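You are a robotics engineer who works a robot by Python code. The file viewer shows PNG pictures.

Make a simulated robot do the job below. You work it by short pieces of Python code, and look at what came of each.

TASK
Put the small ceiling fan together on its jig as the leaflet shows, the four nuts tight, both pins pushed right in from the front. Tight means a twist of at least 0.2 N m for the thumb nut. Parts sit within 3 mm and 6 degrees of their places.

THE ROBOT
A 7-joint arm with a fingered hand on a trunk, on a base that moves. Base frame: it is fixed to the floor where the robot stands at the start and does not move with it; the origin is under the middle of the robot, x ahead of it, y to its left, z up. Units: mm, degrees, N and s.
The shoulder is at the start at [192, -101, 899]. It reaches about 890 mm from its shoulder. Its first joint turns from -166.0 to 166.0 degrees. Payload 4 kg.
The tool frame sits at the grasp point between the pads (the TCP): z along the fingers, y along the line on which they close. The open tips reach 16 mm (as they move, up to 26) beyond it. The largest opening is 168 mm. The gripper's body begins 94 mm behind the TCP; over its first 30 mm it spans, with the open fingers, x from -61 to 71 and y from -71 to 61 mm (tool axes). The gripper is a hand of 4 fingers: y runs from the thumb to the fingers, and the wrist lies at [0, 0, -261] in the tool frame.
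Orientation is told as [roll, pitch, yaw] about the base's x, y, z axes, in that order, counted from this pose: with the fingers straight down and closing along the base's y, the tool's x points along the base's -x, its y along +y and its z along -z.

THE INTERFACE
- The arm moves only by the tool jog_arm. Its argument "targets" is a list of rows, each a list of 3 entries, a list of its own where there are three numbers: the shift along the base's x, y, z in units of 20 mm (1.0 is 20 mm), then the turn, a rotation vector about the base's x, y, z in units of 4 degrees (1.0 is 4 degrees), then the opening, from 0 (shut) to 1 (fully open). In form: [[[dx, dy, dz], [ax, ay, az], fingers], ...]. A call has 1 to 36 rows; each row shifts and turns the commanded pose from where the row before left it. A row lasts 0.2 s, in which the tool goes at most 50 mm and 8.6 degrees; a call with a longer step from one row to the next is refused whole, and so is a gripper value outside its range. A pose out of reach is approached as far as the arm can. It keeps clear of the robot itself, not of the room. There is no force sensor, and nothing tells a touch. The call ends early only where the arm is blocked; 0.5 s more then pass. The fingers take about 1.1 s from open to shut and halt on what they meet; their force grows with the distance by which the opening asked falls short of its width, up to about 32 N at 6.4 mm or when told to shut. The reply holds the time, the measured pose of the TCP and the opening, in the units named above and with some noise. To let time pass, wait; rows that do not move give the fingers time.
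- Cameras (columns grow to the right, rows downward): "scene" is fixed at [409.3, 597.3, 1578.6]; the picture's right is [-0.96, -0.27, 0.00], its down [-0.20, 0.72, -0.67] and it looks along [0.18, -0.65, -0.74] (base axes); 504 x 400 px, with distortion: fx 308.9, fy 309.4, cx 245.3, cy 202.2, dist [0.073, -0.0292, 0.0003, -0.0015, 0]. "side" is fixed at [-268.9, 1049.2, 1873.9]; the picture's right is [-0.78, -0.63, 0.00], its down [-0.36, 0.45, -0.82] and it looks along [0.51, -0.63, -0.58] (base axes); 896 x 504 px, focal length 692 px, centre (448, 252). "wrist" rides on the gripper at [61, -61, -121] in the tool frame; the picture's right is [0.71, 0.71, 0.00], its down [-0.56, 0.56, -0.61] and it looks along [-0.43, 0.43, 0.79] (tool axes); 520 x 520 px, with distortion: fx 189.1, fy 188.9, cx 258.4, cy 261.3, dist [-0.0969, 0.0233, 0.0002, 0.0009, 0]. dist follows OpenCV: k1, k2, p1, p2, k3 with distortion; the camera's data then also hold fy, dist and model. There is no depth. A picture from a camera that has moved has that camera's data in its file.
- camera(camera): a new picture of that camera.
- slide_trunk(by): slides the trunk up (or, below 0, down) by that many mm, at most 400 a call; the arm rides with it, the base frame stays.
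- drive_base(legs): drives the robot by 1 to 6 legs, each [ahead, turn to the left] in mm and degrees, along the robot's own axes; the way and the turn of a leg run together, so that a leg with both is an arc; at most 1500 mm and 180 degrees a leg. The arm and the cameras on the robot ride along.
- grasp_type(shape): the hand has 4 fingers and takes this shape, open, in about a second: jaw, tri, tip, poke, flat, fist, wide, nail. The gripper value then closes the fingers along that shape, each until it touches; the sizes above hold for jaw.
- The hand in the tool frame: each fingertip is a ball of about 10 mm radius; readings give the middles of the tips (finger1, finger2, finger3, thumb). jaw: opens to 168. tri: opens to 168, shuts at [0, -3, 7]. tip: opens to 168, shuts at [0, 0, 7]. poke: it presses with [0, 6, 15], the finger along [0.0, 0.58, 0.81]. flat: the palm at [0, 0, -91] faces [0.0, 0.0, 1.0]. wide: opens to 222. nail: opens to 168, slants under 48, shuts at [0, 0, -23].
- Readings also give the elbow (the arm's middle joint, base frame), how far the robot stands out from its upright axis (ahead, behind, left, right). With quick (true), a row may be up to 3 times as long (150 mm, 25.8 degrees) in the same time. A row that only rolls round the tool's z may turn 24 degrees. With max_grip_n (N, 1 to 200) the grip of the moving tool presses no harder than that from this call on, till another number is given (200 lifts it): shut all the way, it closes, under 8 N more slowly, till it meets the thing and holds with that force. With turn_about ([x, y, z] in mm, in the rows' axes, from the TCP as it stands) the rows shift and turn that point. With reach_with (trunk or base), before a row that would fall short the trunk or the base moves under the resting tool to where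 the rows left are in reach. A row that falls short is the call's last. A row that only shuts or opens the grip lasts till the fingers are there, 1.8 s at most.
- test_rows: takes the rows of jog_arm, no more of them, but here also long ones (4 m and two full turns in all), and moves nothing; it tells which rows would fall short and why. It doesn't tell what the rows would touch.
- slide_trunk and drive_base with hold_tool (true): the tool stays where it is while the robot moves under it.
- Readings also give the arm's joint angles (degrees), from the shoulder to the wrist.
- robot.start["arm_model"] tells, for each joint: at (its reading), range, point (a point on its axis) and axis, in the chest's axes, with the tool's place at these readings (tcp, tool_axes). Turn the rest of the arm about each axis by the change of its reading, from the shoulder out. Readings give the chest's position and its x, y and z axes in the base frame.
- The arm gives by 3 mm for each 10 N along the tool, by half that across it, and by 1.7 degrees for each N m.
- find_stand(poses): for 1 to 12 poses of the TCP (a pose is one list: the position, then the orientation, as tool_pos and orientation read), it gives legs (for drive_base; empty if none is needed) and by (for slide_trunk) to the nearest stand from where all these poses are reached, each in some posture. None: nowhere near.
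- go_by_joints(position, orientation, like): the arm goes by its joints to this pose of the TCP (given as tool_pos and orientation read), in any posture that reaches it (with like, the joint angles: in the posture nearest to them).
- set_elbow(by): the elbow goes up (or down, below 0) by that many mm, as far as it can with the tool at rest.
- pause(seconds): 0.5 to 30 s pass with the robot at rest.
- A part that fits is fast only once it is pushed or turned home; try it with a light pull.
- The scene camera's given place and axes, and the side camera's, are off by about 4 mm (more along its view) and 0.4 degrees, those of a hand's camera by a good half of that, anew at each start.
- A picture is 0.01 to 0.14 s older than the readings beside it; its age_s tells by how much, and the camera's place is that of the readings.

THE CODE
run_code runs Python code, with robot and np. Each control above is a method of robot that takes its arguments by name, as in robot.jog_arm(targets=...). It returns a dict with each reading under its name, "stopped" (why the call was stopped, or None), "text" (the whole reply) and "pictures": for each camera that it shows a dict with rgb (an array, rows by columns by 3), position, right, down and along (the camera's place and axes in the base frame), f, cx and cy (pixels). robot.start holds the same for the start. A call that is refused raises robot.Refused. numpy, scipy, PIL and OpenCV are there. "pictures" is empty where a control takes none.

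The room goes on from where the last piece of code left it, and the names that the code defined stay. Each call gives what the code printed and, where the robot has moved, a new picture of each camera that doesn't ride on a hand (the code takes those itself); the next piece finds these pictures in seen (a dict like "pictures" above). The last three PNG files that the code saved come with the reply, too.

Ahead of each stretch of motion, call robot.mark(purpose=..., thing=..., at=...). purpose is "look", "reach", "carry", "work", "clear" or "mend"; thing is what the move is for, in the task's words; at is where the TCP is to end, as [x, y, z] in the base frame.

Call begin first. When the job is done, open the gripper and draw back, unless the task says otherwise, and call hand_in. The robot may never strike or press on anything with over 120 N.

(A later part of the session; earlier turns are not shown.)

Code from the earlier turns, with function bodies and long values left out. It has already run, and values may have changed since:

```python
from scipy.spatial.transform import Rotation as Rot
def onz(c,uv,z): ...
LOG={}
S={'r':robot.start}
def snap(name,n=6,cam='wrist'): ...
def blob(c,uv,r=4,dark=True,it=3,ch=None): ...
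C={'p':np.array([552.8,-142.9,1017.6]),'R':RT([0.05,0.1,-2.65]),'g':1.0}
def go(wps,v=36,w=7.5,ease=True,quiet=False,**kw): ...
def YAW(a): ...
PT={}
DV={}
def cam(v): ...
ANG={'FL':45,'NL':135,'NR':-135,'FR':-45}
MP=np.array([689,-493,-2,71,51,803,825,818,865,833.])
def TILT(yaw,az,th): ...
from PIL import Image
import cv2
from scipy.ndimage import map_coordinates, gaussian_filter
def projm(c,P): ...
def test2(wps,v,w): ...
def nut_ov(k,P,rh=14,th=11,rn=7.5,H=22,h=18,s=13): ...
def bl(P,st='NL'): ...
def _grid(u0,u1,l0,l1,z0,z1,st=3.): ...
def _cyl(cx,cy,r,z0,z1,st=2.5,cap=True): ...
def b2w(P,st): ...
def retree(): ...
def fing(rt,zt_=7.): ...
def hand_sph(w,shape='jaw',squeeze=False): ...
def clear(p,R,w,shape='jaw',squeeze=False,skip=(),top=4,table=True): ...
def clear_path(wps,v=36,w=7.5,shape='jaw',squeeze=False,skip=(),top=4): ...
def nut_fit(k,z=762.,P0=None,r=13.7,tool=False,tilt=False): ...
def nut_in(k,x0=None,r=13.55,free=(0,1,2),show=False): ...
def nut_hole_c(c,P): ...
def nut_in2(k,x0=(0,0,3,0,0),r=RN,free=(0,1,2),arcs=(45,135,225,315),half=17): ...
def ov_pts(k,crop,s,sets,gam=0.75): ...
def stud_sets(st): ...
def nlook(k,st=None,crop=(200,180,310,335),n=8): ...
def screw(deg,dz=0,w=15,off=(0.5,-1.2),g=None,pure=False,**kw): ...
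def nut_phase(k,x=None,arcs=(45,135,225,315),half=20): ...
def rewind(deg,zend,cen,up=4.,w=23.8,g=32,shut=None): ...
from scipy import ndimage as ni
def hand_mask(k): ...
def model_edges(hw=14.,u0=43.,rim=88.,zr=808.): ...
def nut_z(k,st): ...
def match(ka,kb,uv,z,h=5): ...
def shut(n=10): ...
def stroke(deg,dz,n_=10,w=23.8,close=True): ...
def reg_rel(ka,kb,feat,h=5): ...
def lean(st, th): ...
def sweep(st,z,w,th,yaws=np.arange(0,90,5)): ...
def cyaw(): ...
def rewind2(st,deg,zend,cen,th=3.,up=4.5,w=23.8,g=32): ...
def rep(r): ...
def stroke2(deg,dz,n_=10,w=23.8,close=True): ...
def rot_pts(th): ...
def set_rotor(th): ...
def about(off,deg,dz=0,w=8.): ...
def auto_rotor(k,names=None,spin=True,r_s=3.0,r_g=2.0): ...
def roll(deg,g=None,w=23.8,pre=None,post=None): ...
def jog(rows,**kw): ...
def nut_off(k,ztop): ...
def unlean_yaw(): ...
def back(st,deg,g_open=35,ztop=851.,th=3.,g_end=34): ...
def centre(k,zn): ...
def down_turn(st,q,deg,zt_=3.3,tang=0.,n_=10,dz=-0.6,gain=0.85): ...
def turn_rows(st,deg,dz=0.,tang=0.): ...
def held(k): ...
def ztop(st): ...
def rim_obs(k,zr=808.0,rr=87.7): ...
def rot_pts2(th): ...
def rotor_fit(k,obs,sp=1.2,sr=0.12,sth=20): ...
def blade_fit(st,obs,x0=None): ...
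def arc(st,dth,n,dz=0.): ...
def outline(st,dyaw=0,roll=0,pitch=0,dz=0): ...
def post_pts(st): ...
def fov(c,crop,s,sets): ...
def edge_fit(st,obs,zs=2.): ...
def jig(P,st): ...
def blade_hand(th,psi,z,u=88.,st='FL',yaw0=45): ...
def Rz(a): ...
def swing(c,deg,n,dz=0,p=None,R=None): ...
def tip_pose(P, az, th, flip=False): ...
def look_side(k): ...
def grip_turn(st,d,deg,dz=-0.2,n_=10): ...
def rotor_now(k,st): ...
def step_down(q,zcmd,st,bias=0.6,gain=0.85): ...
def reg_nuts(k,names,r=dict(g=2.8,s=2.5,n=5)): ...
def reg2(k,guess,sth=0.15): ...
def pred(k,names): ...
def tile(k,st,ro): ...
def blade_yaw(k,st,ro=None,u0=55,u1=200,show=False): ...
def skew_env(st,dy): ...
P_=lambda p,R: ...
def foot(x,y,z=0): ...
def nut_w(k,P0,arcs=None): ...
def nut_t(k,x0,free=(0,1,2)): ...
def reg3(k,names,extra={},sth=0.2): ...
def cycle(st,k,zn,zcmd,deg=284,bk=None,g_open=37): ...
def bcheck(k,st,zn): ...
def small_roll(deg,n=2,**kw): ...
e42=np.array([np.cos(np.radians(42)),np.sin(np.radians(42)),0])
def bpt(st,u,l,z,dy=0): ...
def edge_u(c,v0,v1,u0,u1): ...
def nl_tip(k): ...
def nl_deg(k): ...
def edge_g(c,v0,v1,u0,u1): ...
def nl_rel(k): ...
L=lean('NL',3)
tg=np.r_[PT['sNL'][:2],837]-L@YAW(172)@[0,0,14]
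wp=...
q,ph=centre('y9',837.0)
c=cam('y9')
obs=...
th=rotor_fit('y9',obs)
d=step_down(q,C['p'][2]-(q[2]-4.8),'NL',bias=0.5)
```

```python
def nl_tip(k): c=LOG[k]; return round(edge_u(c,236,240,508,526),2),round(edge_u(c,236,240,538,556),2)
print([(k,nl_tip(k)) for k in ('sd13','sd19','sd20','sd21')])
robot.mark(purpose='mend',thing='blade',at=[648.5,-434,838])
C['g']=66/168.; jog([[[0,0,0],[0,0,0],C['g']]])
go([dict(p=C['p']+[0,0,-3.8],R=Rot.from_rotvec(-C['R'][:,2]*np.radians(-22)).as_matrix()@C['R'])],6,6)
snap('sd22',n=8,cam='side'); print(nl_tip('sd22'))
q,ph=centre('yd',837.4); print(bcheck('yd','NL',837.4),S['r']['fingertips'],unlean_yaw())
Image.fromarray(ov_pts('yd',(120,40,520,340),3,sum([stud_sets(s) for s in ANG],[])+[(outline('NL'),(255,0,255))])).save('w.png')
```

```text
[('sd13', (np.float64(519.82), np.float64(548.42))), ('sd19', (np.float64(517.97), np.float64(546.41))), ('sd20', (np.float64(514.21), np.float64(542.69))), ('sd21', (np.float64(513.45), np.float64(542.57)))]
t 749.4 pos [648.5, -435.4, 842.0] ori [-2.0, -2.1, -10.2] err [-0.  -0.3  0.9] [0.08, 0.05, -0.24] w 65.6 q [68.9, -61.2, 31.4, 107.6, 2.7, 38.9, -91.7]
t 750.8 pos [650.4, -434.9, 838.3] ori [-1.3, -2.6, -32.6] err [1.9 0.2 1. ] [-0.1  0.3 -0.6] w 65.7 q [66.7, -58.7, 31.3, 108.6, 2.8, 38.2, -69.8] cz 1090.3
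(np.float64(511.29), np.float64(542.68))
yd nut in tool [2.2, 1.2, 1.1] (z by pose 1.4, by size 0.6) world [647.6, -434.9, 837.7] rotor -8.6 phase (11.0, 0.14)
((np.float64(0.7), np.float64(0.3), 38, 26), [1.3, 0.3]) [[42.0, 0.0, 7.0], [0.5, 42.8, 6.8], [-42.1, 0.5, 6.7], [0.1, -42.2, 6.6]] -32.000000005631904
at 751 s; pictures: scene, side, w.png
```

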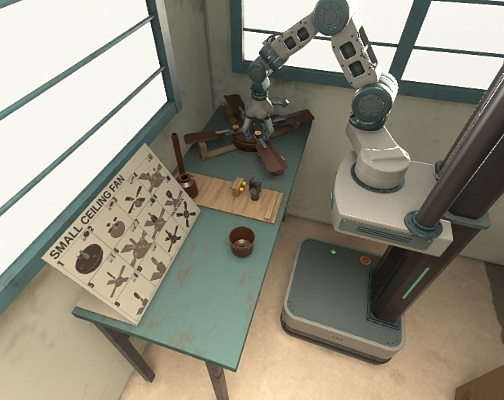

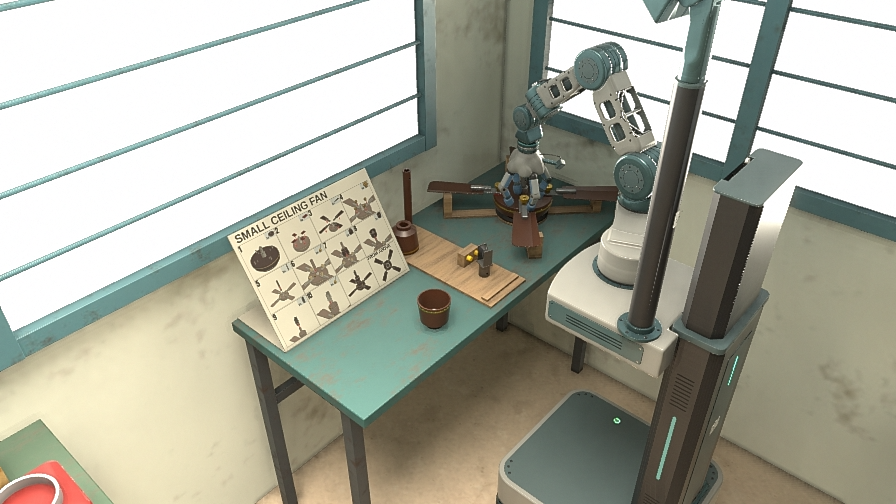

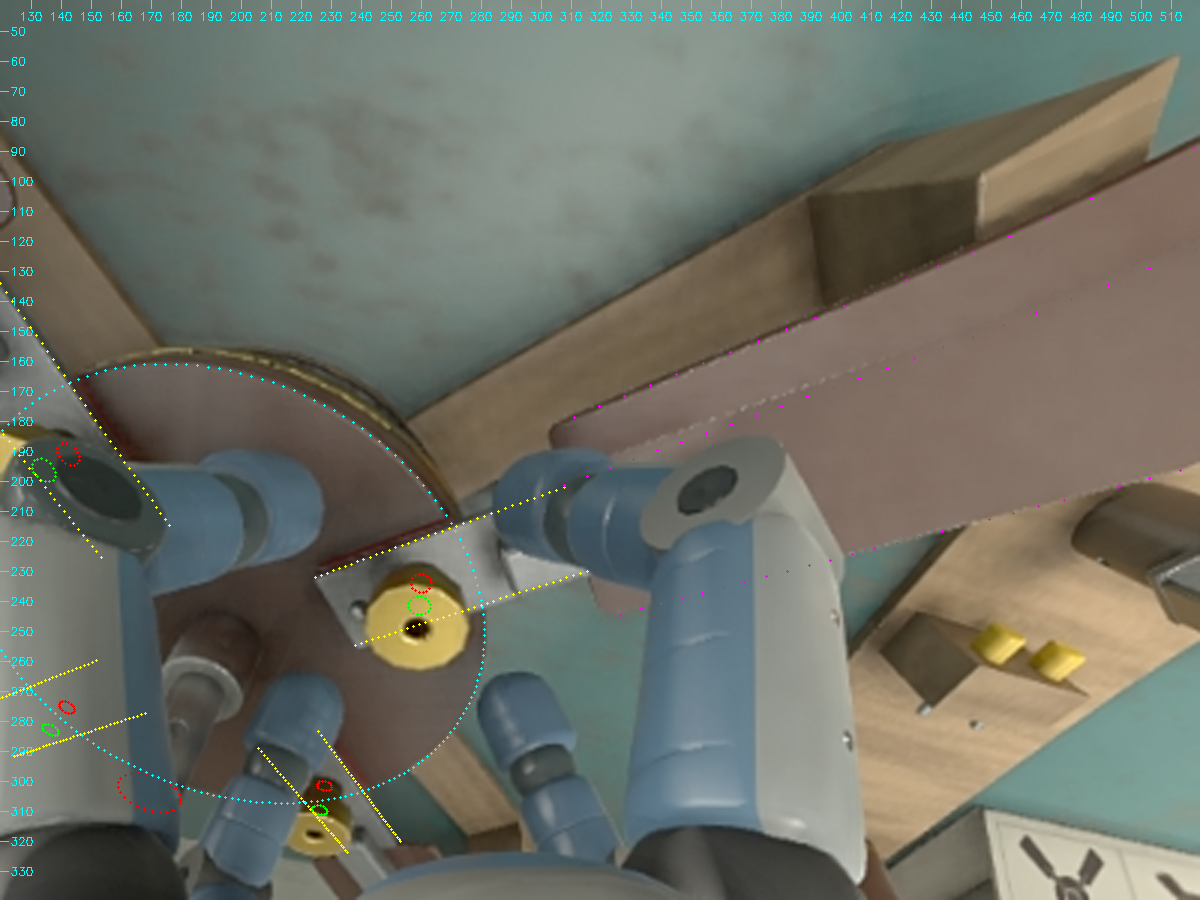

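```python
robot.mark(purpose='work',thing='thumb nut',at=[648.5,-434.5,842.5])
set_rotor(-9.3); skew_env('NL',0)
Rn=Rot.from_rotvec(-C['R'][:,2]*np.radians(38)).as_matrix()@C['R']
go([dict(R=Rot.from_rotvec(-C['R'][:,2]*np.radians(10)).as_matrix()@C['R'],d=[0,0,0.5]),dict(R=Rn,d=[-0.8,0.2,3.2],g=38)],8,8)
q,ph=centre('ye',837.4)
d=step_down(q,C['p'][2]-(q[2]-4.6),'NL',bias=0.5,gain=0.7)
C['p']=C['p']+d; C['g']=0.
jog([[(d/20).tolist(),[0,0,0],38/168.],[[0,0,0],[0,0,0],38/168.],[[0,0,0],[0,0,0],0.]]+roll(-105,w=20),max_grip_n=10)
x,ph=held('yf'); print(bcheck('yf','NL',837.2),unlean_yaw())
```

```text
t 752.4 pos [648.9, -433.9, 840.9] ori [-2.7, -1.5, 5.7] err [ 1.2  1.  -0.1] [-0.1  0.  -0.3] w 38.2 q [68.2, -60.7, 31.1, 108.2, 2.8, 38.5, -107.6] cz 1090.3
ye nut in tool [0.7, 0.5, 4.2] (z by pose 5.2, by size 2.7) world [648.2, -435.6, 838.4] rotor -8.6 phase (-11.6, 0.11)
step [-0.3, -0.1, 0.4] nut top will be at tool z 4.6
t 755.6 pos [648.6, -433.4, 841.0] ori [1.8, -1.9, -99.4] err [ 1.1  1.6 -0.4] [0.26, 0.3, -0.37] w 22.6 q [61.8, -52.3, 28.5, 112.7, 2.3, 36.8, -4.1]
yf held ([-0.03, 1.83, 4.56, 0.0, 0.0], [257.07, 248.23], 0.2) phase (-15.0, 0.15) tool [ 646.8 -435.2  842.2] [[20.1, -0.3, 7.2], [0.2, 21.3, 6.7], [-19.3, -0.2, 5.7], [-0.1, -18.6, 5.2]]
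((np.float64(0.1), np.float64(-0.4), 26, 26), [-0.0, 1.0]) -98.99999999180399
at 756 s; pictures: scene, side
```

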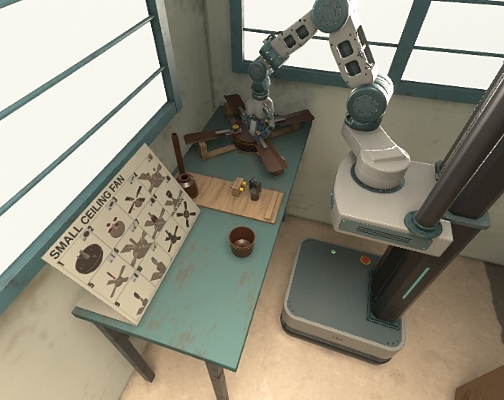

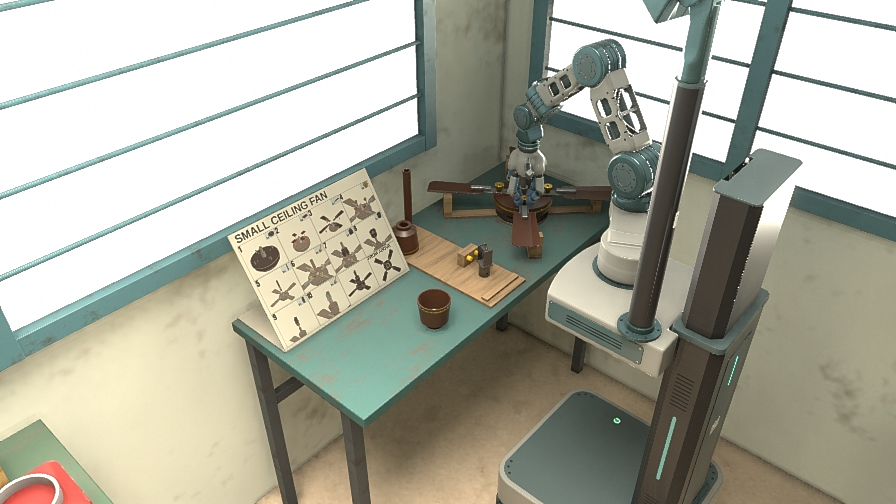

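```python
jog(roll(-75,w=20,pre=[0,0,0.3]),max_grip_n=10)
x,ph=held('yg'); print(bcheck('yg','NL',837.0),unlean_yaw())
```

```text
t 757.3 pos [647.3, -433.5, 841.0] ori [2.2, 1.5, -174.5] err [-0.2  1.5 -0.7] [0.39, 0.05, -0.52] w 22.7 q [56.3, -44.8, 26.6, 116.0, 1.9, 35.2, 69.2]
yg held ([-0.08, 0.79, 6.25, 0.0, 0.0], [256.26, 246.59], 0.12) phase (5.5, 0.12) tool [ 647.8 -435.2  842. ] [[20.1, -0.3, 7.2], [-0.1, 19.2, 4.8], [-19.3, -0.2, 5.7], [0.6, -21.1, 6.5]]
((np.float64(1.0), np.float64(-0.7), 29, 42), [0.1, 0.7]) -174.00000000714107
at 757 s; pictures: scene, side
```

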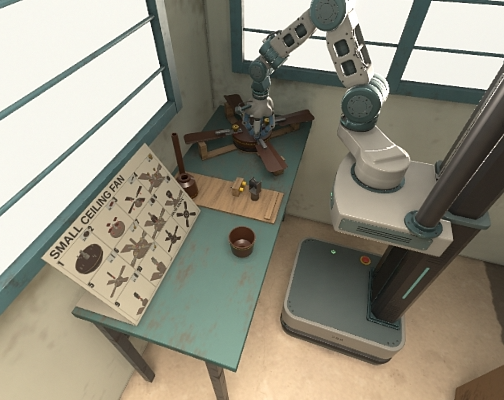

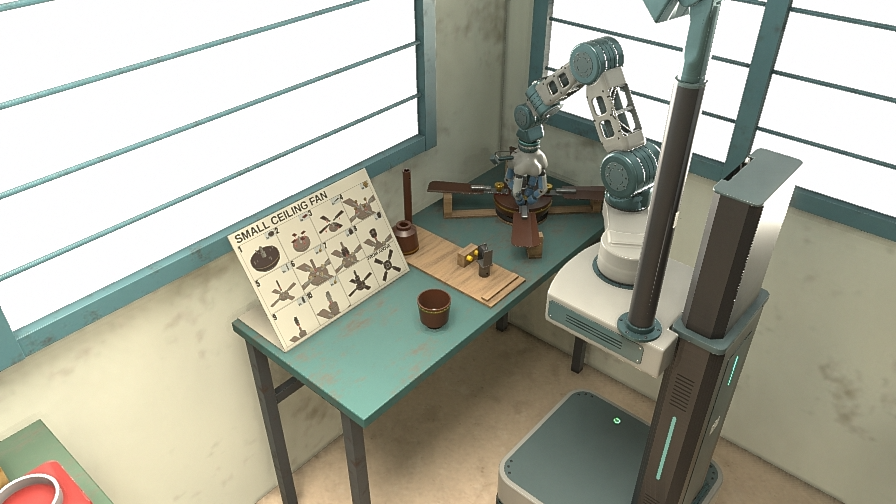

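```python
def firm(st,k,deg,zn=836.9,g=39):
    C['g']=g/168.; jog([[[0,0,0],[0,0,0],C['g']]])
    q,ph=centre(k+'a',zn); d=step_down(q,C['p'][2]-(q[2]-3.0),st,bias=0.,gain=0.7)
    G=C['g']; C['p']=C['p']+d; C['g']=0.
    e0=jog([[(d/20).tolist(),[0,0,0],G],[[0,0,0],[0,0,0],G],[[0,0,0],[0,0,0],0.]],max_grip_n=40); x,p0=held(k+'b')
    e1=jog(roll(deg,w=5.5),max_grip_n=40); x,p1=held(k+'c'); print('lag %.2f deg, slip %.1f'%(e1-e0,(p1[0]-p0[0]+15)%30-15),bcheck(k+'c',st,zn))
firm('NL','yh',-28)
```

```text
t 758.7 pos [649.0, -437.5, 843.5] ori [2.5, 1.7, -174.6] err [ 1.5 -2.5  1.8] [0.11, -0.18, -0.63] w 41.5 q [56.4, -44.8, 26.3, 116.0, 2.2, 35.3, 69.2]
yha nut in tool [0.3, -3.5, 6.5] (z by pose 6.2, by size 7.0) world [649.8, -435.1, 836.6] rotor -9.9 phase (3.7, 0.12)
step [-0.0, 2.3, -3.5] nut top will be at tool z 3.1
t 760.6 pos [648.4, -431.1, 841.8] ori [2.4, 1.7, -174.4] err [0.9 1.6 3.6] [0.21, -0.17, -0.43] w 20.4 q [56.0, -45.1, 26.7, 116.5, 2.1, 34.4, 69.6]
yhb held ([-0.79, 3.14, 3.33, 0.0, 0.0], [257.66, 250.95], 0.17) phase (7.2, 0.05) tool [ 647.6 -432.1  840.2] [[17.8, 1.0, 7.4], [-0.7, 21.3, 6.4], [-18.3, -0.8, 5.8], [-0.1, -15.7, 5.0]]
t 762.3 pos [648.3, -433.2, 839.2] ori [1.6, 2.6, 158.5] err [ 0.8 -0.5  1. ] [-0.04, -0.04, 0.46] w 20.4 q [52.4, -40.4, 25.8, 118.1, 2.2, 33.7, 95.4]
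yhc held ([0.33, 1.97, 1.28, 0.0, 0.0], [257.78, 250.59], 0.08) phase (-4.7, 0.07) tool [ 648.8 -433.4  841.1] [[17.8, 1.0, 7.4], [0.3, 19.9, 6.2], [-18.3, -0.8, 5.8], [0.4, -16.8, 4.7]]
lag 0.89 deg, slip -11.9 ((np.float64(-0.0), np.float64(-1.2), 6, 32), [1.8, 1.7])
at 762 s; pictures: scene, side
```

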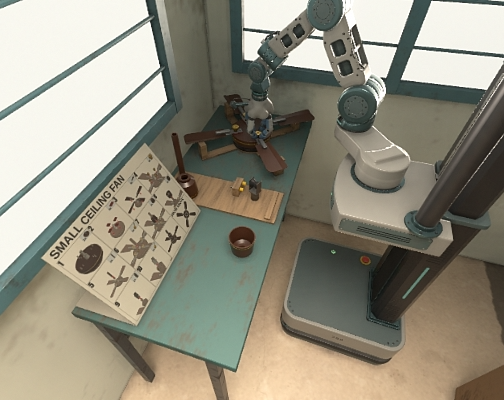

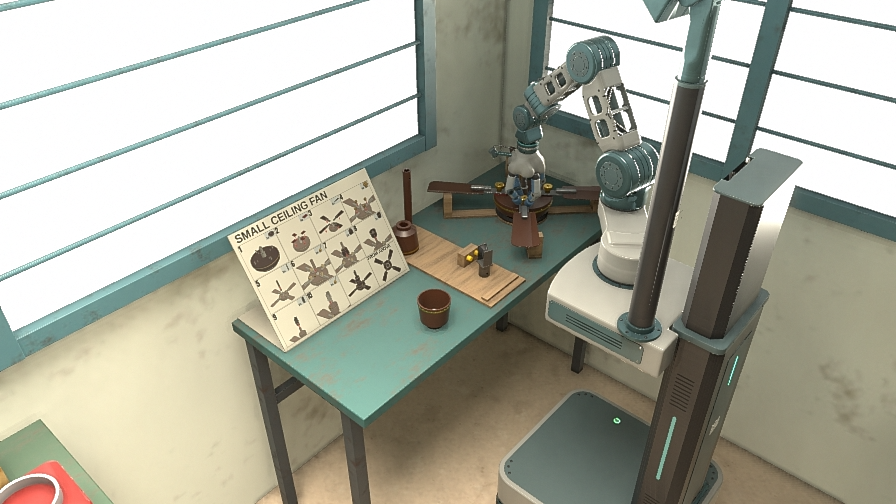

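```python
robot.mark(purpose='clear',thing='thumb nut',at=[650,-430,880])
C['g']=41/168.; jog([[[0,0,0],[0,0,0],C['g']]])
centre('yi',836.8); print(bcheck('yi','NL',836.8))
set_rotor(-9.3); skew_env('FL',-3.7)
robot.mark(purpose='mend',thing='thumb nut',at=[749.4,-451.4,840])
L=lean('FL',3); tg=np.r_[PT['sFL'][:2],836.8]-L@YAW(155)@[0,0,6]; print(tg)
wp=[dict(p=C['p']+[0,2,28],v=16),dict(p=[700,-418,884]),dict(p=tg+[0,3,28],R=L@YAW(155),g=41),dict(p=tg+[0,0.5,-0.8],v=10)]
print(clear_path(wp,24,8,top=5))
go(wp,24,8)
q,ph=centre('yj',836.8); print(bcheck('yj','FL',836.8))
```

```text
t 763.7 pos [648.8, -432.1, 838.4] ori [1.6, 2.6, 157.6] err [1.3 0.6 0.2] [-0.04, -0.04, -0.44] w 41.3 q [52.4, -40.2, 25.8, 118.2, 2.3, 33.6, 96.4]
yi nut in tool [0.4, 2.2, 2.6] (z by pose 4.0, by size 0.6) world [647.8, -435.1, 838.2] rotor -8.6 phase (-2.1, 0.1)
((np.float64(-0.3), np.float64(-1.1), 3, 28), [1.7, 0.7])
[ 749.7 -451.1  842.8]
(11, [(3.0, 'ribNL', 'f3', 0), (4.1, 'ribFL', 'th', 10), (5.2, 'nutNL', 'f1', 0), (6.5, 'nutFL', 'f2', 10), (7.0, 'bladeNL', 'f3', 0)])
t 766.3 pos [750.8, -451.7, 843.7] ori [2.6, -1.7, 154.9] err [ 1.1 -1.1  1.7] [ 0.1  0.2 -0.1] w 41.0 q [42.8, -29.3, 43.4, 85.4, 3.8, 53.2, 96.0] cz 1090.0
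yj nut in tool [-2.3, 1.4, 6.8] (z by pose 6.6, by size 7.2) world [748.1, -451.7, 836.5] rotor -8.9 phase (-0.7, 0.12)
((np.float64(-3.4), np.float64(-3.5), 29, 25), [1.2, 0.3])
at 766 s; pictures: scene, side
```

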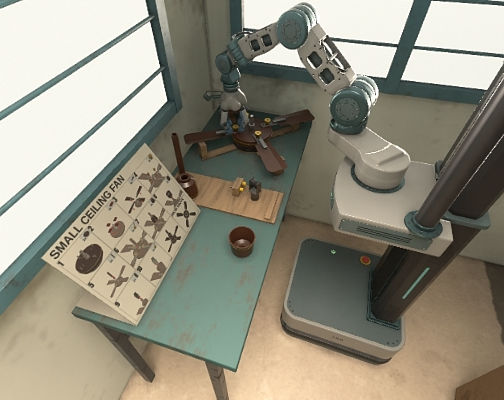

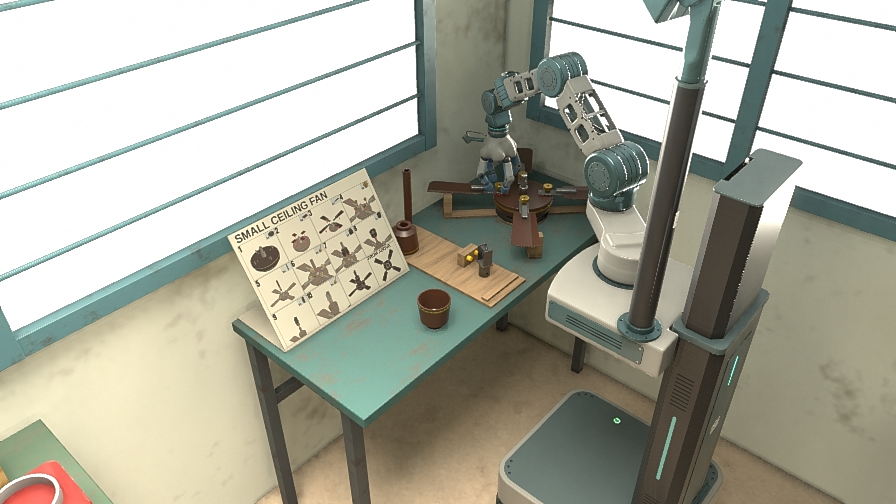

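```python
d=step_down(q,C['p'][2]-(q[2]-3.8),'FL',bias=0.,gain=0.7)
C['p']=C['p']+d; C['g']=0.
e0=jog([[(d/20).tolist(),[0,0,0],39/168.],[[0,0,0],[0,0,0],39/168.],[[0,0,0],[0,0,0],0.]],max_grip_n=40); held('yk')
e1=jog(roll(27,w=6),max_grip_n=40); held('yl'); print('lag',e1-e0)
C['g']=40/168.; jog([[[0,0,0],[0,0,0],C['g']]])
q,ph=centre('ym',836.9)
```

```text
step [-2.0, -0.2, -3.0] nut top will be at tool z 3.7
t 768.0 pos [747.8, -449.5, 838.6] ori [2.6, -1.7, 154.9] err [ 0.1  1.4 -0.4] [0.11, 0.2, -0.07] w 21.6 q [43.0, -29.6, 43.5, 86.4, 3.7, 52.1, 96.2]
yk held ([1.13, 0.87, 1.05, 0.0, 0.0], [257.32, 249.33], 0.21) phase (-2.4, 0.09) tool [ 747.9 -451.6  838.6] [[21.0, -0.6, 5.5], [-0.1, 19.8, 7.1], [-18.9, -0.2, 6.3], [-0.2, -18.7, 5.7]]
t 769.4 pos [748.8, -451.3, 838.3] ori [1.7, -2.2, -179.4] err [ 1.1 -0.4 -0.7] [-0.03, -0.3, -1.36] w 22.6 q [44.7, -31.9, 43.8, 85.8, 3.9, 52.1, 70.9]
yl held ([-0.86, 1.88, 3.33, 0.0, 0.0], [256.46, 250.14], 0.17) phase (-7.3, 0.15) tool [ 747.9 -450.9  838.5] [[19.3, 1.0, 6.2], [-0.5, 18.3, 5.5], [-17.3, -0.6, 6.7], [0.7, -18.1, 5.4]]
lag -1.2953651993303463
t 770.7 pos [750.3, -450.4, 839.9] ori [1.8, -2.2, -178.6] err [2.6 0.5 0.9] [-0.13, -0.3, -0.56] w 38.7 q [44.8, -32.0, 43.7, 85.5, 3.9, 52.3, 70.1]
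ym nut in tool [-1.2, 0.7, 3.7] (z by pose 3.2, by size 4.4) world [748.2, -451.6, 836.4] rotor -8.9 phase (-5.3, 0.17)
at 771 s; pictures: scene, side
```

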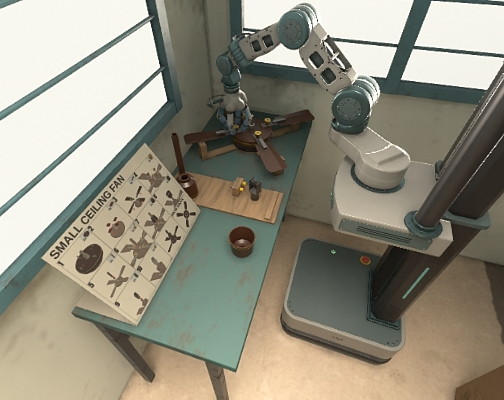

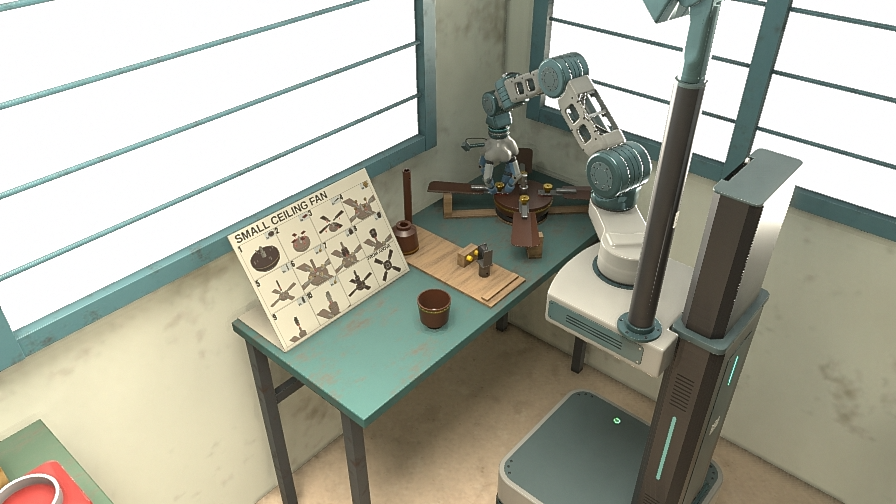

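```python
def rect_nut(k,zn=836.8,R=18,s=14):
    c=cam(k); uh=np.array(nut_in2(k,tuple(nut_off(k,zn)[1])+(0,0),half=35)[1]); P=onz(c,uh,zn)
    x,res=nut_w(k,P); g=np.arange(-R*s,R*s)/s; X,Y=np.meshgrid(g,-g); W=np.c_[X.ravel()+x[0],Y.ravel()+x[1],np.full(X.size,x[2])]
    uv=projm(c,W).astype('float32'); im=cv2.remap(c['rgb'],uv[:,0].reshape(X.shape),uv[:,1].reshape(X.shape),cv2.INTER_CUBIC)
    t=np.radians(np.arange(0,360,2.)); rr=np.arange(11,15.5,0.05); y=im.astype(float); y=(y[...,0]+y[...,1])/2-y[...,2]
    pr=map_coordinates(y,[R*s-np.outer(np.sin(t),rr)*s,R*s+np.outer(np.cos(t),rr)*s],order=1); dg=np.clip(-np.gradient(pr,axis=1),0,None)**3; e=(dg*rr).sum(1)/dg.sum(1)
    e=e-ni.gaussian_filter1d(e,8,mode='wrap'); e=np.clip(e,-.35,.35); z=(e*np.exp(12j*t)).mean()*2
    return im,round(np.degrees(np.angle(z))/12,1),round(abs(z),2)
ks=['u3','u6','yj','ym','w1','w4','yha','yi']; o=[rect_nut(k) for k in ks]; print([(k,a[1],a[2]) for k,a in zip(ks,o)])
Image.fromarray(np.hstack([a[0] for a in o[1:4]])).save('w.png')
```

```text
[('u3', np.float64(-1.6), np.float64(0.11)), ('u6', np.float64(13.8), np.float64(0.12)), ('yj', np.float64(4.6), np.float64(0.09)), ('ym', np.float64(7.2), np.float64(0.1)), ('w1', np.float64(-10.6), np.float64(0.11)), ('w4', np.float64(2.8), np.float64(0.1)), ('yha', np.float64(1.3), np.float64(0.11)), ('yi', np.float64(8.0), np.float64(0.12))]
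at 771 s; pictures: w.png
```

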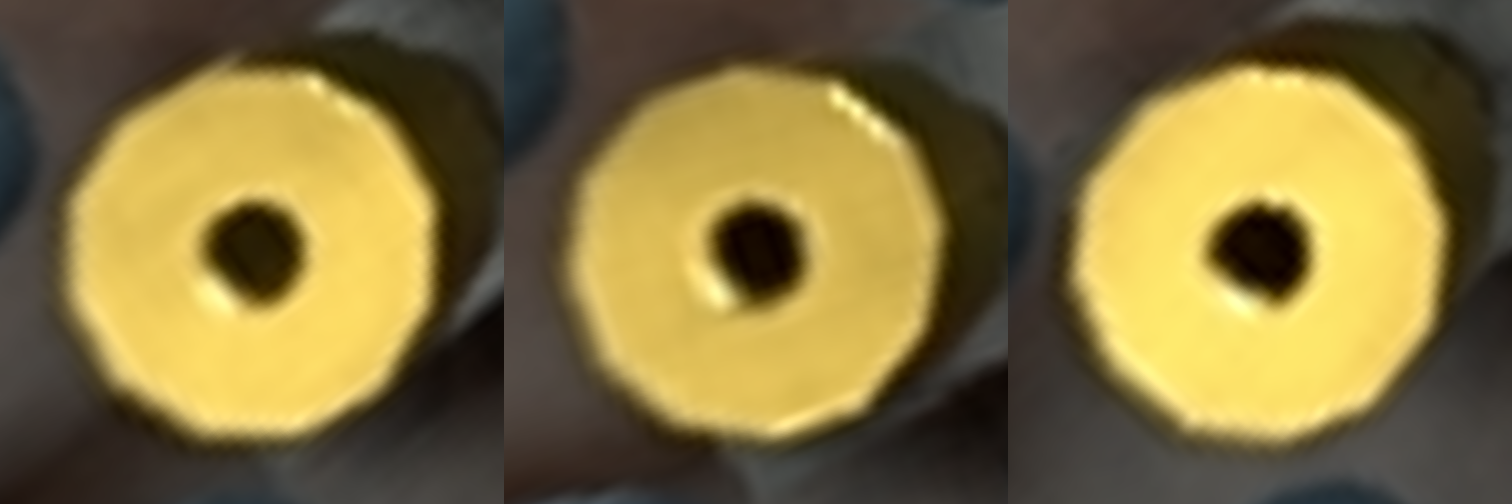

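```python
d=step_down(q,C['p'][2]-(q[2]-2.6),'FL',bias=0.,gain=0.6)
jog(roll(-26,w=9,post=d))
C['g']=0.; e0=jog([[[0,0,0],[0,0,0],0.]],max_grip_n=200); held('yn')
for i in range(3):
    e1=small_roll(9,n=4,max_grip_n=200); x,ph=held('yo%d'%i); print('lag %.2f'%(e1-e0))
```

```text
step [-0.7, -0.5, -1.1] nut top will be at tool z 2.5
t 772.0 pos [748.4, -452.9, 839.9] ori [2.5, -1.4, 155.6] err [ 1.4 -1.6  2. ] [0.04, -0.14, -0.37] w 38.5 q [44.4, -31.0, 43.6, 85.9, 3.5, 52.2, 95.7]
t 773.6 pos [746.8, -451.0, 839.6] ori [2.3, -1.5, 155.5] err [-0.2  0.3  1.7] [0.26, -0.13, -0.47] w 22.5 q [44.4, -31.1, 43.6, 86.1, 3.3, 52.1, 95.9]
yn held ([1.27, -0.46, 1.69, 0.0, 0.0], [256.17, 247.78], 0.23) phase (-0.8, 0.09) tool [ 748.1 -451.7  839.2] [[20.8, -0.4, 5.8], [-0.2, 18.0, 6.3], [-18.0, 0.1, 6.3], [-0.7, -19.7, 5.5]]
t 774.9 pos [746.7, -451.5, 839.7] ori [2.3, -1.8, 164.3] err [-0.3 -0.2  1.8] [-0.0, -0.1, -0.66] w 22.2 q [44.9, -31.9, 43.6, 86.0, 3.8, 52.1, 87.2]
yo0 held ([0.68, -0.1, 3.02, 0.0, 0.0], [255.94, 247.55], 0.18) phase (6.9, 0.11) tool [ 747.  -452.7  841.5] [[20.7, 0.5, 6.5], [-0.2, 18.0, 6.3], [-17.3, -0.2, 5.6], [-0.7, -19.7, 5.5]]
lag -0.19
t 777.1 pos [748.9, -451.5, 837.8] ori [2.0, -2.4, 173.3] err [ 1.9 -0.2 -0.1] [0.01, 0.16, -0.66] w 22.6 q [45.3, -32.5, 44.0, 85.2, 3.8, 52.7, 78.3]
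yo1 held ([-0.09, 0.88, 3.33, 0.0, 0.0], [256.26, 248.7], 0.19) phase (-14.4, 0.12) tool [ 747.2 -452.   839.9] [[20.0, -0.1, 5.4], [-0.2, 18.0, 6.3], [-17.3, -0.2, 5.6], [-0.1, -19.0, 5.2]]
lag -0.19
t 779.2 pos [749.2, -451.7, 838.0] ori [1.5, -2.5, -178.0] err [ 2.2 -0.4  0.1] [0.12, -0.02, -0.97] w 22.5 q [45.9, -33.1, 44.2, 84.9, 3.5, 52.8, 69.8]
yo2 held ([-0.17, 0.85, 3.47, 0.0, 0.0], [256.08, 248.64], 0.08) phase (-7.6, 0.1) tool [ 747.5 -452.8  839.7] [[20.0, -0.1, 5.4], [-0.2, 18.0, 6.3], [-17.3, -0.2, 5.6], [-0.1, -19.0, 5.2]]
lag -0.50
at 779 s; pictures: scene, side
```

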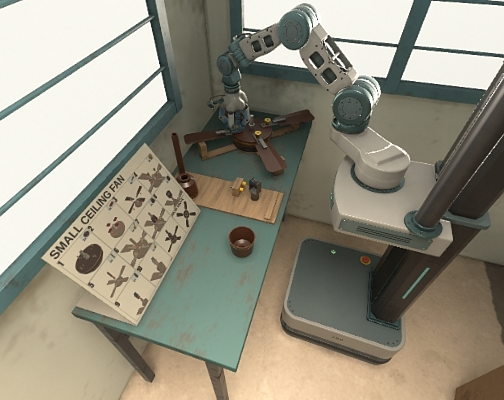

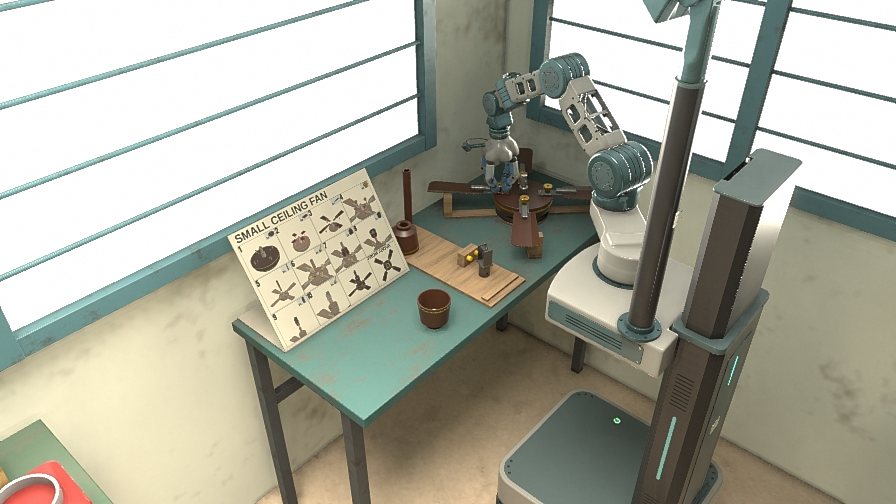

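```python
C['g']=39/168.; jog([[[0,0,0],[0,0,0],C['g']]]+roll(-31,w=11))
q,ph=centre('yp',836.9); print(rect_nut('yp')[1:])
d=step_down(q,C['p'][2]-(q[2]-2.2),'FL',bias=0.,gain=0.6); C['p']=C['p']+d; C['g']=0.
ax=-C['R'][:,2]; C['R']=Rot.from_rotvec(ax*np.radians(30)).as_matrix()@C['R']
e1=jog([[(d/20).tolist(),[0,0,0],39/168.],[[0,0,0],[0,0,0],0.],[[0,0,0],(ax*15/4).tolist(),0.],[[0,0,0],(ax*15/4).tolist(),0.]],max_grip_n=200)
C['g']=39/168.; e2=jog([[[0,0,0],[0,0,0],C['g']]])
q,ph=centre('yq',836.9); print(rect_nut('yq')[1:],e1-e2)
```

```text
t 782.0 pos [746.7, -451.7, 838.0] ori [2.6, -1.4, 151.9] err [-0.3 -0.4  0.1] [0.11, 0.02, -0.07] w 38.8 q [42.3, -28.2, 42.9, 87.2, 3.5, 51.7, 98.8]
yp nut in tool [1.4, -0.9, 2.5] (z by pose 2.8, by size 2.1) world [748.8, -454.0, 837.2] rotor -10.8 phase (-8.5, 0.18)
(np.float64(8.3), np.float64(0.1))
step [1.0, 0.1, -0.3] nut top will be at tool z 2.3
t 783.7 pos [748.4, -450.9, 836.8] ori [1.5, -2.3, -178.9] err [ 0.4  0.4 -0.7] [0.17, -0.19, -0.87] w 21.5 q [46.1, -33.4, 44.3, 84.9, 3.6, 52.5, 70.7]
t 785.1 pos [747.8, -450.8, 837.7] ori [1.5, -2.5, -178.3] err [-0.2  0.5  0.2] [0.17, 0.01, -0.27] w 39.6 q [46.1, -33.4, 44.3, 84.9, 3.7, 52.7, 70.2]
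yq nut in tool [0.3, 1.1, 1.8] (z by pose 1.7, by size 2.1) world [748.0, -451.9, 836.7] rotor -9.0 phase (-6.8, 0.12)
(np.float64(9.6), np.float64(0.1)) -0.5997100088062006
at 785 s; pictures: scene, side
```

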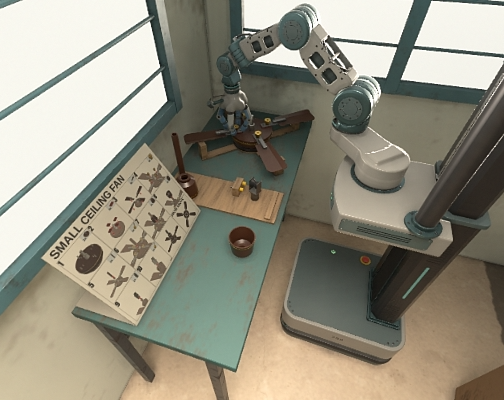

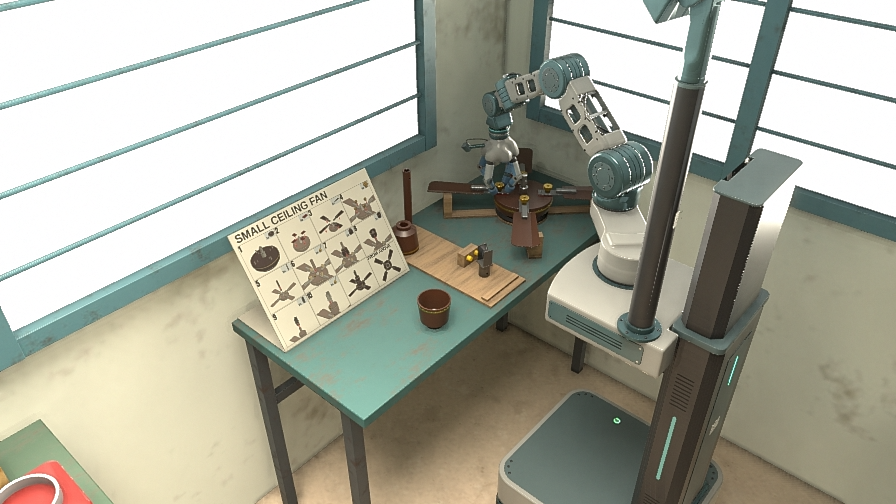

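```python
small_roll(-9,n=1)
C['g']=0.; e0=jog([[[0,0,0],[0,0,0],0.]],max_grip_n=100); print(S['r']['fingertips'])
r=robot.pause(seconds=3); S['r']=r; rep(r); held('yr')
e1=small_roll(13,n=2,max_grip_n=100); held('ys'); print('lag',e1-e0)
```

```text
t 785.7 pos [747.9, -450.6, 837.5] ori [2.0, -2.3, 172.7] err [-0.1  0.7 -0. ] [0.05, 0.09, -0.26] w 38.1 q [44.9, -32.0, 44.0, 85.4, 3.8, 52.5, 78.8]
t 787.4 pos [747.7, -450.8, 836.4] ori [2.0, -2.3, 173.2] err [-0.3  0.5 -1.1] [0.05, 0.09, 0.24] w 20.9 q [45.0, -32.1, 44.1, 85.4, 3.8, 52.4, 78.4]
[[18.7, 0.1, 5.7], [-0.1, 19.2, 5.8], [-17.7, 0.2, 5.8], [0.4, -17.5, 5.9]]
t 790.4 pos [747.7, -450.8, 836.4] ori [2.0, -2.2, 173.1] err [-0.3  0.5 -1.1] [0.03, -0.01, 0.14] w 21.0 q [44.9, -32.1, 44.1, 85.5, 3.8, 52.3, 78.5]
yr held ([-0.27, 1.91, 1.59, 0.0, 0.0], [256.96, 250.93], 0.18) phase (13.8, 0.16) tool [ 747.9 -450.4  837.4] [[18.7, 0.1, 5.7], [-0.1, 19.2, 5.8], [-17.7, 0.2, 5.8], [0.4, -17.5, 5.9]]
t 791.3 pos [750.6, -451.7, 836.3] ori [1.7, -2.3, -175.9] err [ 2.6 -0.4 -1.2] [-0.18, -0.32, -1.86] w 21.2 q [45.8, -33.1, 44.1, 85.3, 3.8, 52.1, 67.4]
ys held ([-0.67, 0.16, 1.79, 0.0, 0.0], [254.97, 249.78], 0.07) phase (-4.6, 0.1) tool [ 748.6 -453.5  837.6] [[18.7, 0.1, 5.7], [0.0, 17.4, 5.8], [-17.7, 0.2, 5.8], [-0.2, -20.5, 6.0]]
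lag -2.094835462306842
at 791 s; pictures: scene, side
```

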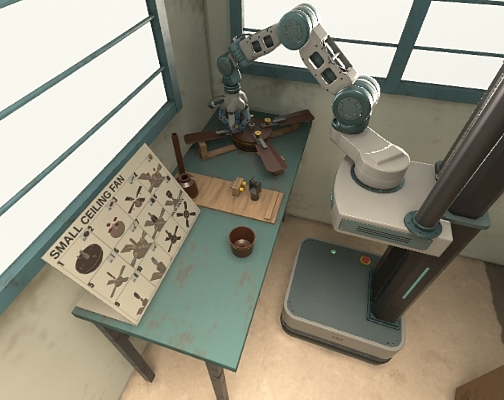

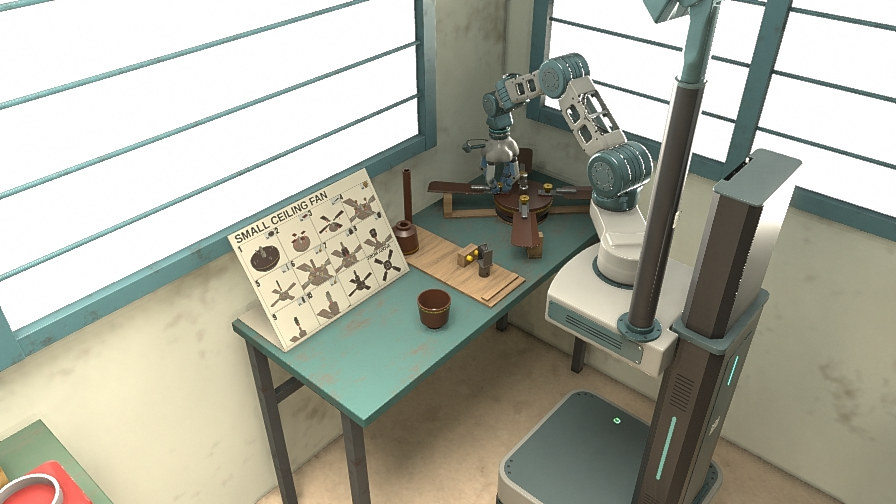

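```python
C['g']=39/168.; e2=jog([[[0,0,0],[0,0,0],C['g']]])
q,ph=centre('yt',836.9); print(rect_nut('yt')[1:],e1-e2,bcheck('yt','FL',836.9))
for k in ('yj','ym','yp','yq','yt'): print(k,bcheck(k,'FL',836.9),rect_nut(k)[1:])
Image.fromarray(ov_pts('yt',(100,0,420,340),3,sum([stud_sets(s) for s in ANG],[])+[(outline('FL'),(255,0,255))])).save('w.png')
```

```text
t 792.7 pos [748.3, -449.8, 840.5] ori [1.6, -2.2, -174.3] err [0.3 1.5 3. ] [-0.07, -0.41, -0.26] w 41.3 q [45.8, -33.3, 43.8, 85.3, 3.7, 52.4, 66.1]
yt nut in tool [-0.6, 1.4, 3.8] (z by pose 3.3, by size 4.6) world [748.7, -453.2, 836.4] rotor -10.1 phase (-4.1, 0.17)
(np.float64(10.1), np.float64(0.11)) -1.595616824150776 ((np.float64(-3.1), np.float64(-3.3), 24, 32), [0.5, 1.5])
yj ((np.float64(-3.3), np.float64(-3.5), 29, 25), [1.1, 0.3]) (np.float64(4.6), np.float64(0.09))
ym ((np.float64(-3.5), np.float64(-3.7), 24, 30), [1.0, 0.0]) (np.float64(7.2), np.float64(0.1))
yp ((np.float64(-3.3), np.float64(-3.6), 29, 23), [0.9, 2.8]) (np.float64(8.3), np.float64(0.1))
yq ((np.float64(-3.1), np.float64(-3.5), 24, 30), [1.4, 0.5]) (np.float64(9.6), np.float64(0.1))
yt ((np.float64(-3.1), np.float64(-3.3), 24, 32), [0.5, 1.5]) (np.float64(10.1), np.float64(0.11))
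at 793 s; pictures: scene, side, w.png
```

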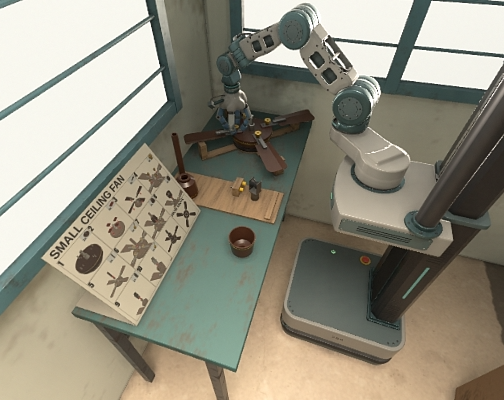

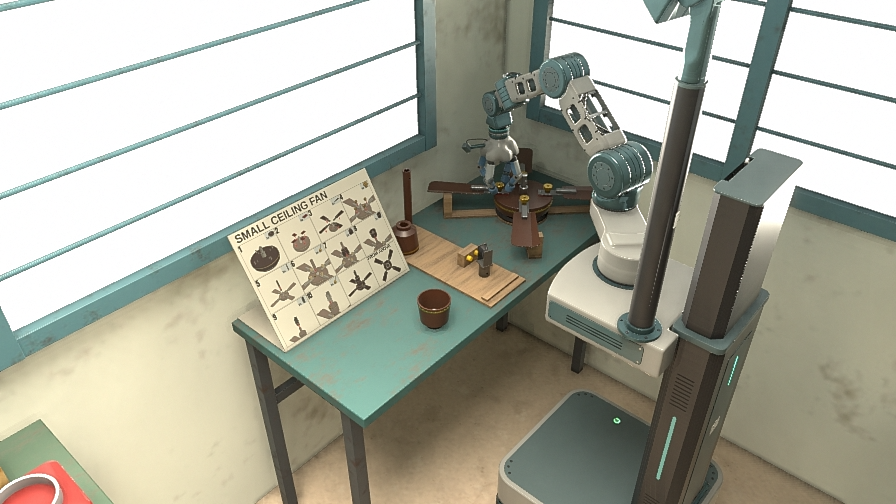

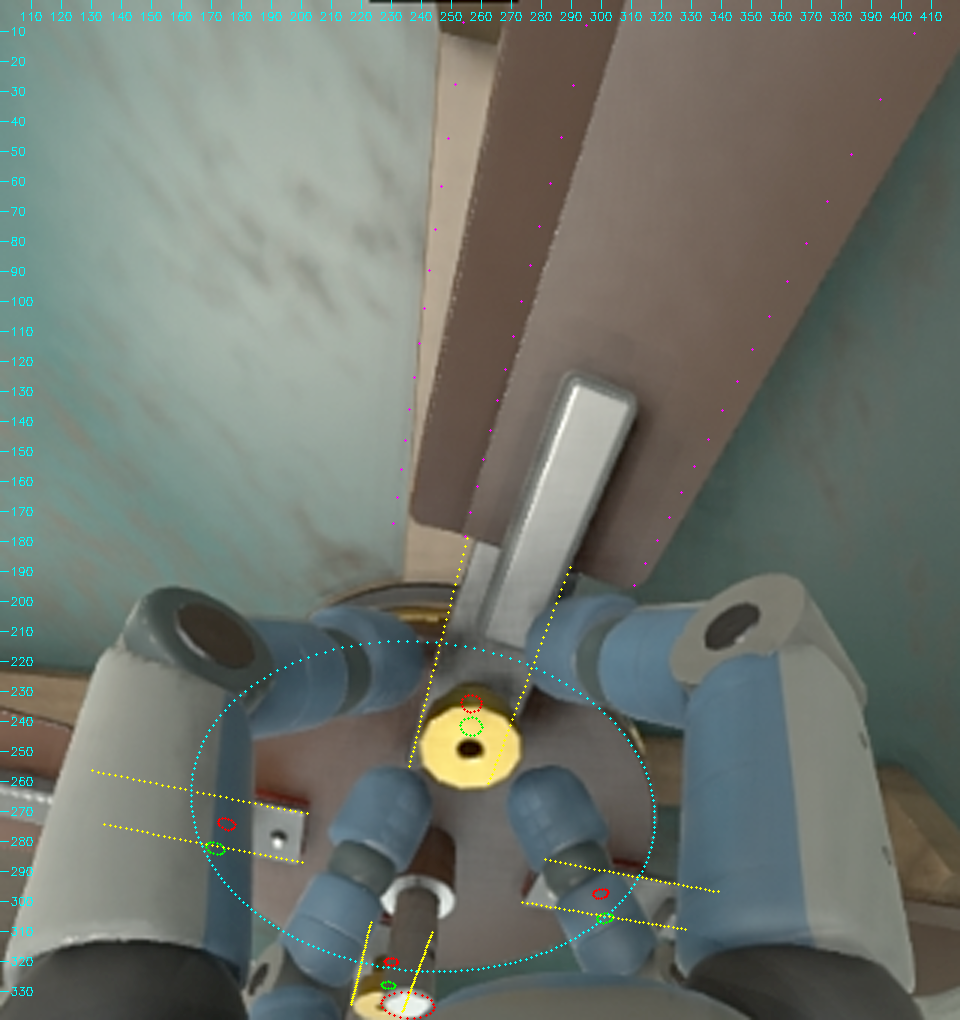

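```python
robot.mark(purpose='work',thing='thumb nut',at=[748,-451,838])
small_roll(-10,n=1)
C['g']=0.; e0=jog([[[0,0,0],[0,0,0],0.],[[0,0,0],[0,0,0],0.],[[0,0,0],[0,0,0],0.]],max_grip_n=100); held('yu')
e1=small_roll(-20,n=4,max_grip_n=100); held('yv')
C['g']=40/168.; e2=jog([[[0,0,0],[0,0,0],C['g']]])
q,ph=centre('yw',836.8); print(rect_nut('yw')[1:],'springback',e1-e2)
```

```text
t 793.3 pos [749.5, -450.3, 839.6] ori [1.7, -2.4, 175.6] err [1.5 1.  2.1] [0.22, 0.08, -0.37] w 39.6 q [44.5, -31.3, 44.0, 85.2, 3.3, 52.8, 75.9]
t 795.4 pos [749.4, -452.1, 838.5] ori [1.6, -2.4, 176.1] err [ 1.4 -0.8  1. ] [0.32, 0.07, 0.13] w 21.8 q [44.6, -31.4, 44.0, 85.3, 3.4, 52.6, 75.4]
yu held ([-0.96, 1.54, 2.45, 0.0, 0.0], [256.0, 250.44], 0.08) phase (-13.9, 0.14) tool [ 748.8 -451.7  838.1] [[18.4, -0.2, 5.9], [-0.8, 19.4, 5.5], [-19.2, -0.9, 6.0], [0.1, -18.4, 5.1]]
t 796.7 pos [749.5, -453.2, 837.4] ori [2.5, -1.5, 156.8] err [ 1.5 -1.9 -0.1] [0.08, -0.05, 0.83] w 22.0 q [44.9, -31.7, 44.4, 84.8, 3.6, 52.5, 94.6]
yv held ([0.05, 0.92, 1.14, 0.0, 0.0], [256.44, 250.11], 0.19) phase (11.0, 0.16) tool [ 750.3 -454.1  837.9] [[18.4, -0.2, 5.9], [-0.8, 19.4, 5.5], [-19.2, -0.9, 6.0], [0.1, -18.4, 5.1]]
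t 798.7 pos [748.9, -451.0, 838.2] ori [2.3, -1.6, 155.5] err [0.9 0.3 0.7] [0.3, -0.04, -0.47] w 39.6 q [44.8, -31.6, 44.2, 85.0, 3.5, 52.6, 95.9]
yw nut in tool [2.2, 2.0, 2.0] (z by pose 2.2, by size 1.6) world [750.6, -455.9, 837.0] rotor -12.9 phase (9.0, 0.18)
(np.float64(-3.5), np.float64(0.12)) springback 1.3055105934148088
at 799 s; pictures: scene, side
```

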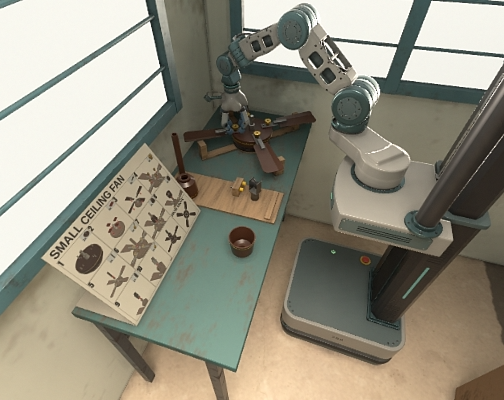

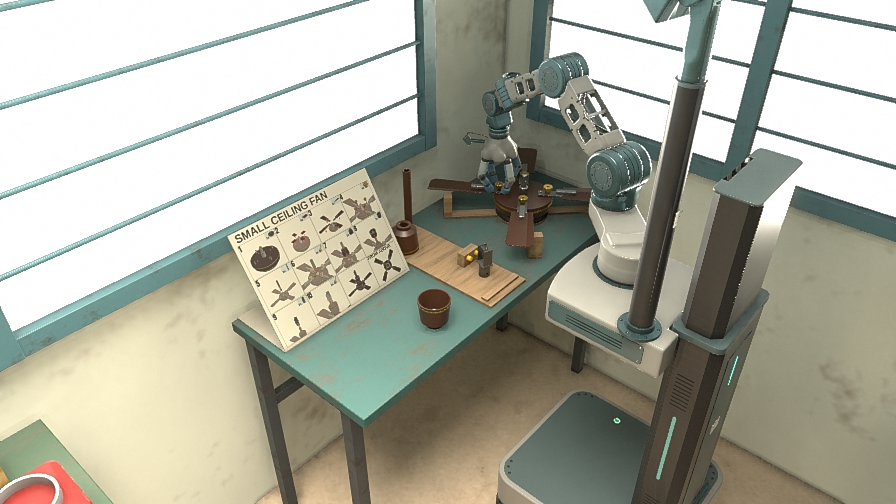

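```python
c=cam('yw'); DV['yw']=np.zeros(6); set_rotor(-12.9); skew_env('FL',-3.3)
robot.mark(purpose='mend',thing='motor',at=[600,-320,821])
w_=60; rr=(w_/2+9.5)*0.707+9.5
pA=bpt('NL',112,-(36+rr+10),821.5); an=135+MP[2]; Rp=YAW(an+45+3)
print(pA,an,clear(pA,Rp,w_))
wp=[dict(p=C['p']+[0,0,30],v=16),dict(p=[720,-390,880],g=50),dict(p=pA+[2,2,35],R=Rp,g=w_),dict(p=pA,v=14)]
print(clear_path(wp,28,8,top=5))
go(wp,28,8)
snap('z0',n=6); DV['z0']=np.zeros(6); print(blade_yaw('z0','NL'))
snap('sd23',n=8,cam='side'); Image.fromarray(fov(LOG['sd23'],(410,130,640,290),5,[(outline(s),(255,0,255)) for s in ANG])).save('w2.png')
Image.fromarray(ov_pts('z0',(0,0,520,400),2,sum([stud_sets(s) for s in ANG],[])+[(outline('NL'),(255,0,255)),(post_pts('NL'),(0,255,0))])).save('w.png')
```

```text
[ 663.6 -293.1  821.5] 122.1 [(7.7, 'bladeNL', 'f3'), (33.5, 'ribNL', 'f2'), (39.1, 'block', 'th'), (54.2, 'nutNL', 'f2')]
(12, [(1.2, 'nutFL', 'f1', 0), (7.7, 'bladeNL', 'f3', 11), (8.1, 'bladeFL', 'f1', 0), (8.4, 'ribFL', 'f1', 0), (12.9, 'motor', 'f1', 0)])
t 801.5 pos [662.8, -291.8, 822.7] ori [0.0, 0.0, 169.9] err [-0.8  1.3  1.2] [-0.  -0.  -0.2] w 57.9 q [44.9, -51.8, 27.8, 119.3, -0.1, 33.0, 104.5] cz 1090.4
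(np.float64(-6.0), np.float64(-0.3), 0, 13)
at 802 s; pictures: scene, side, w2.png, w.png
```

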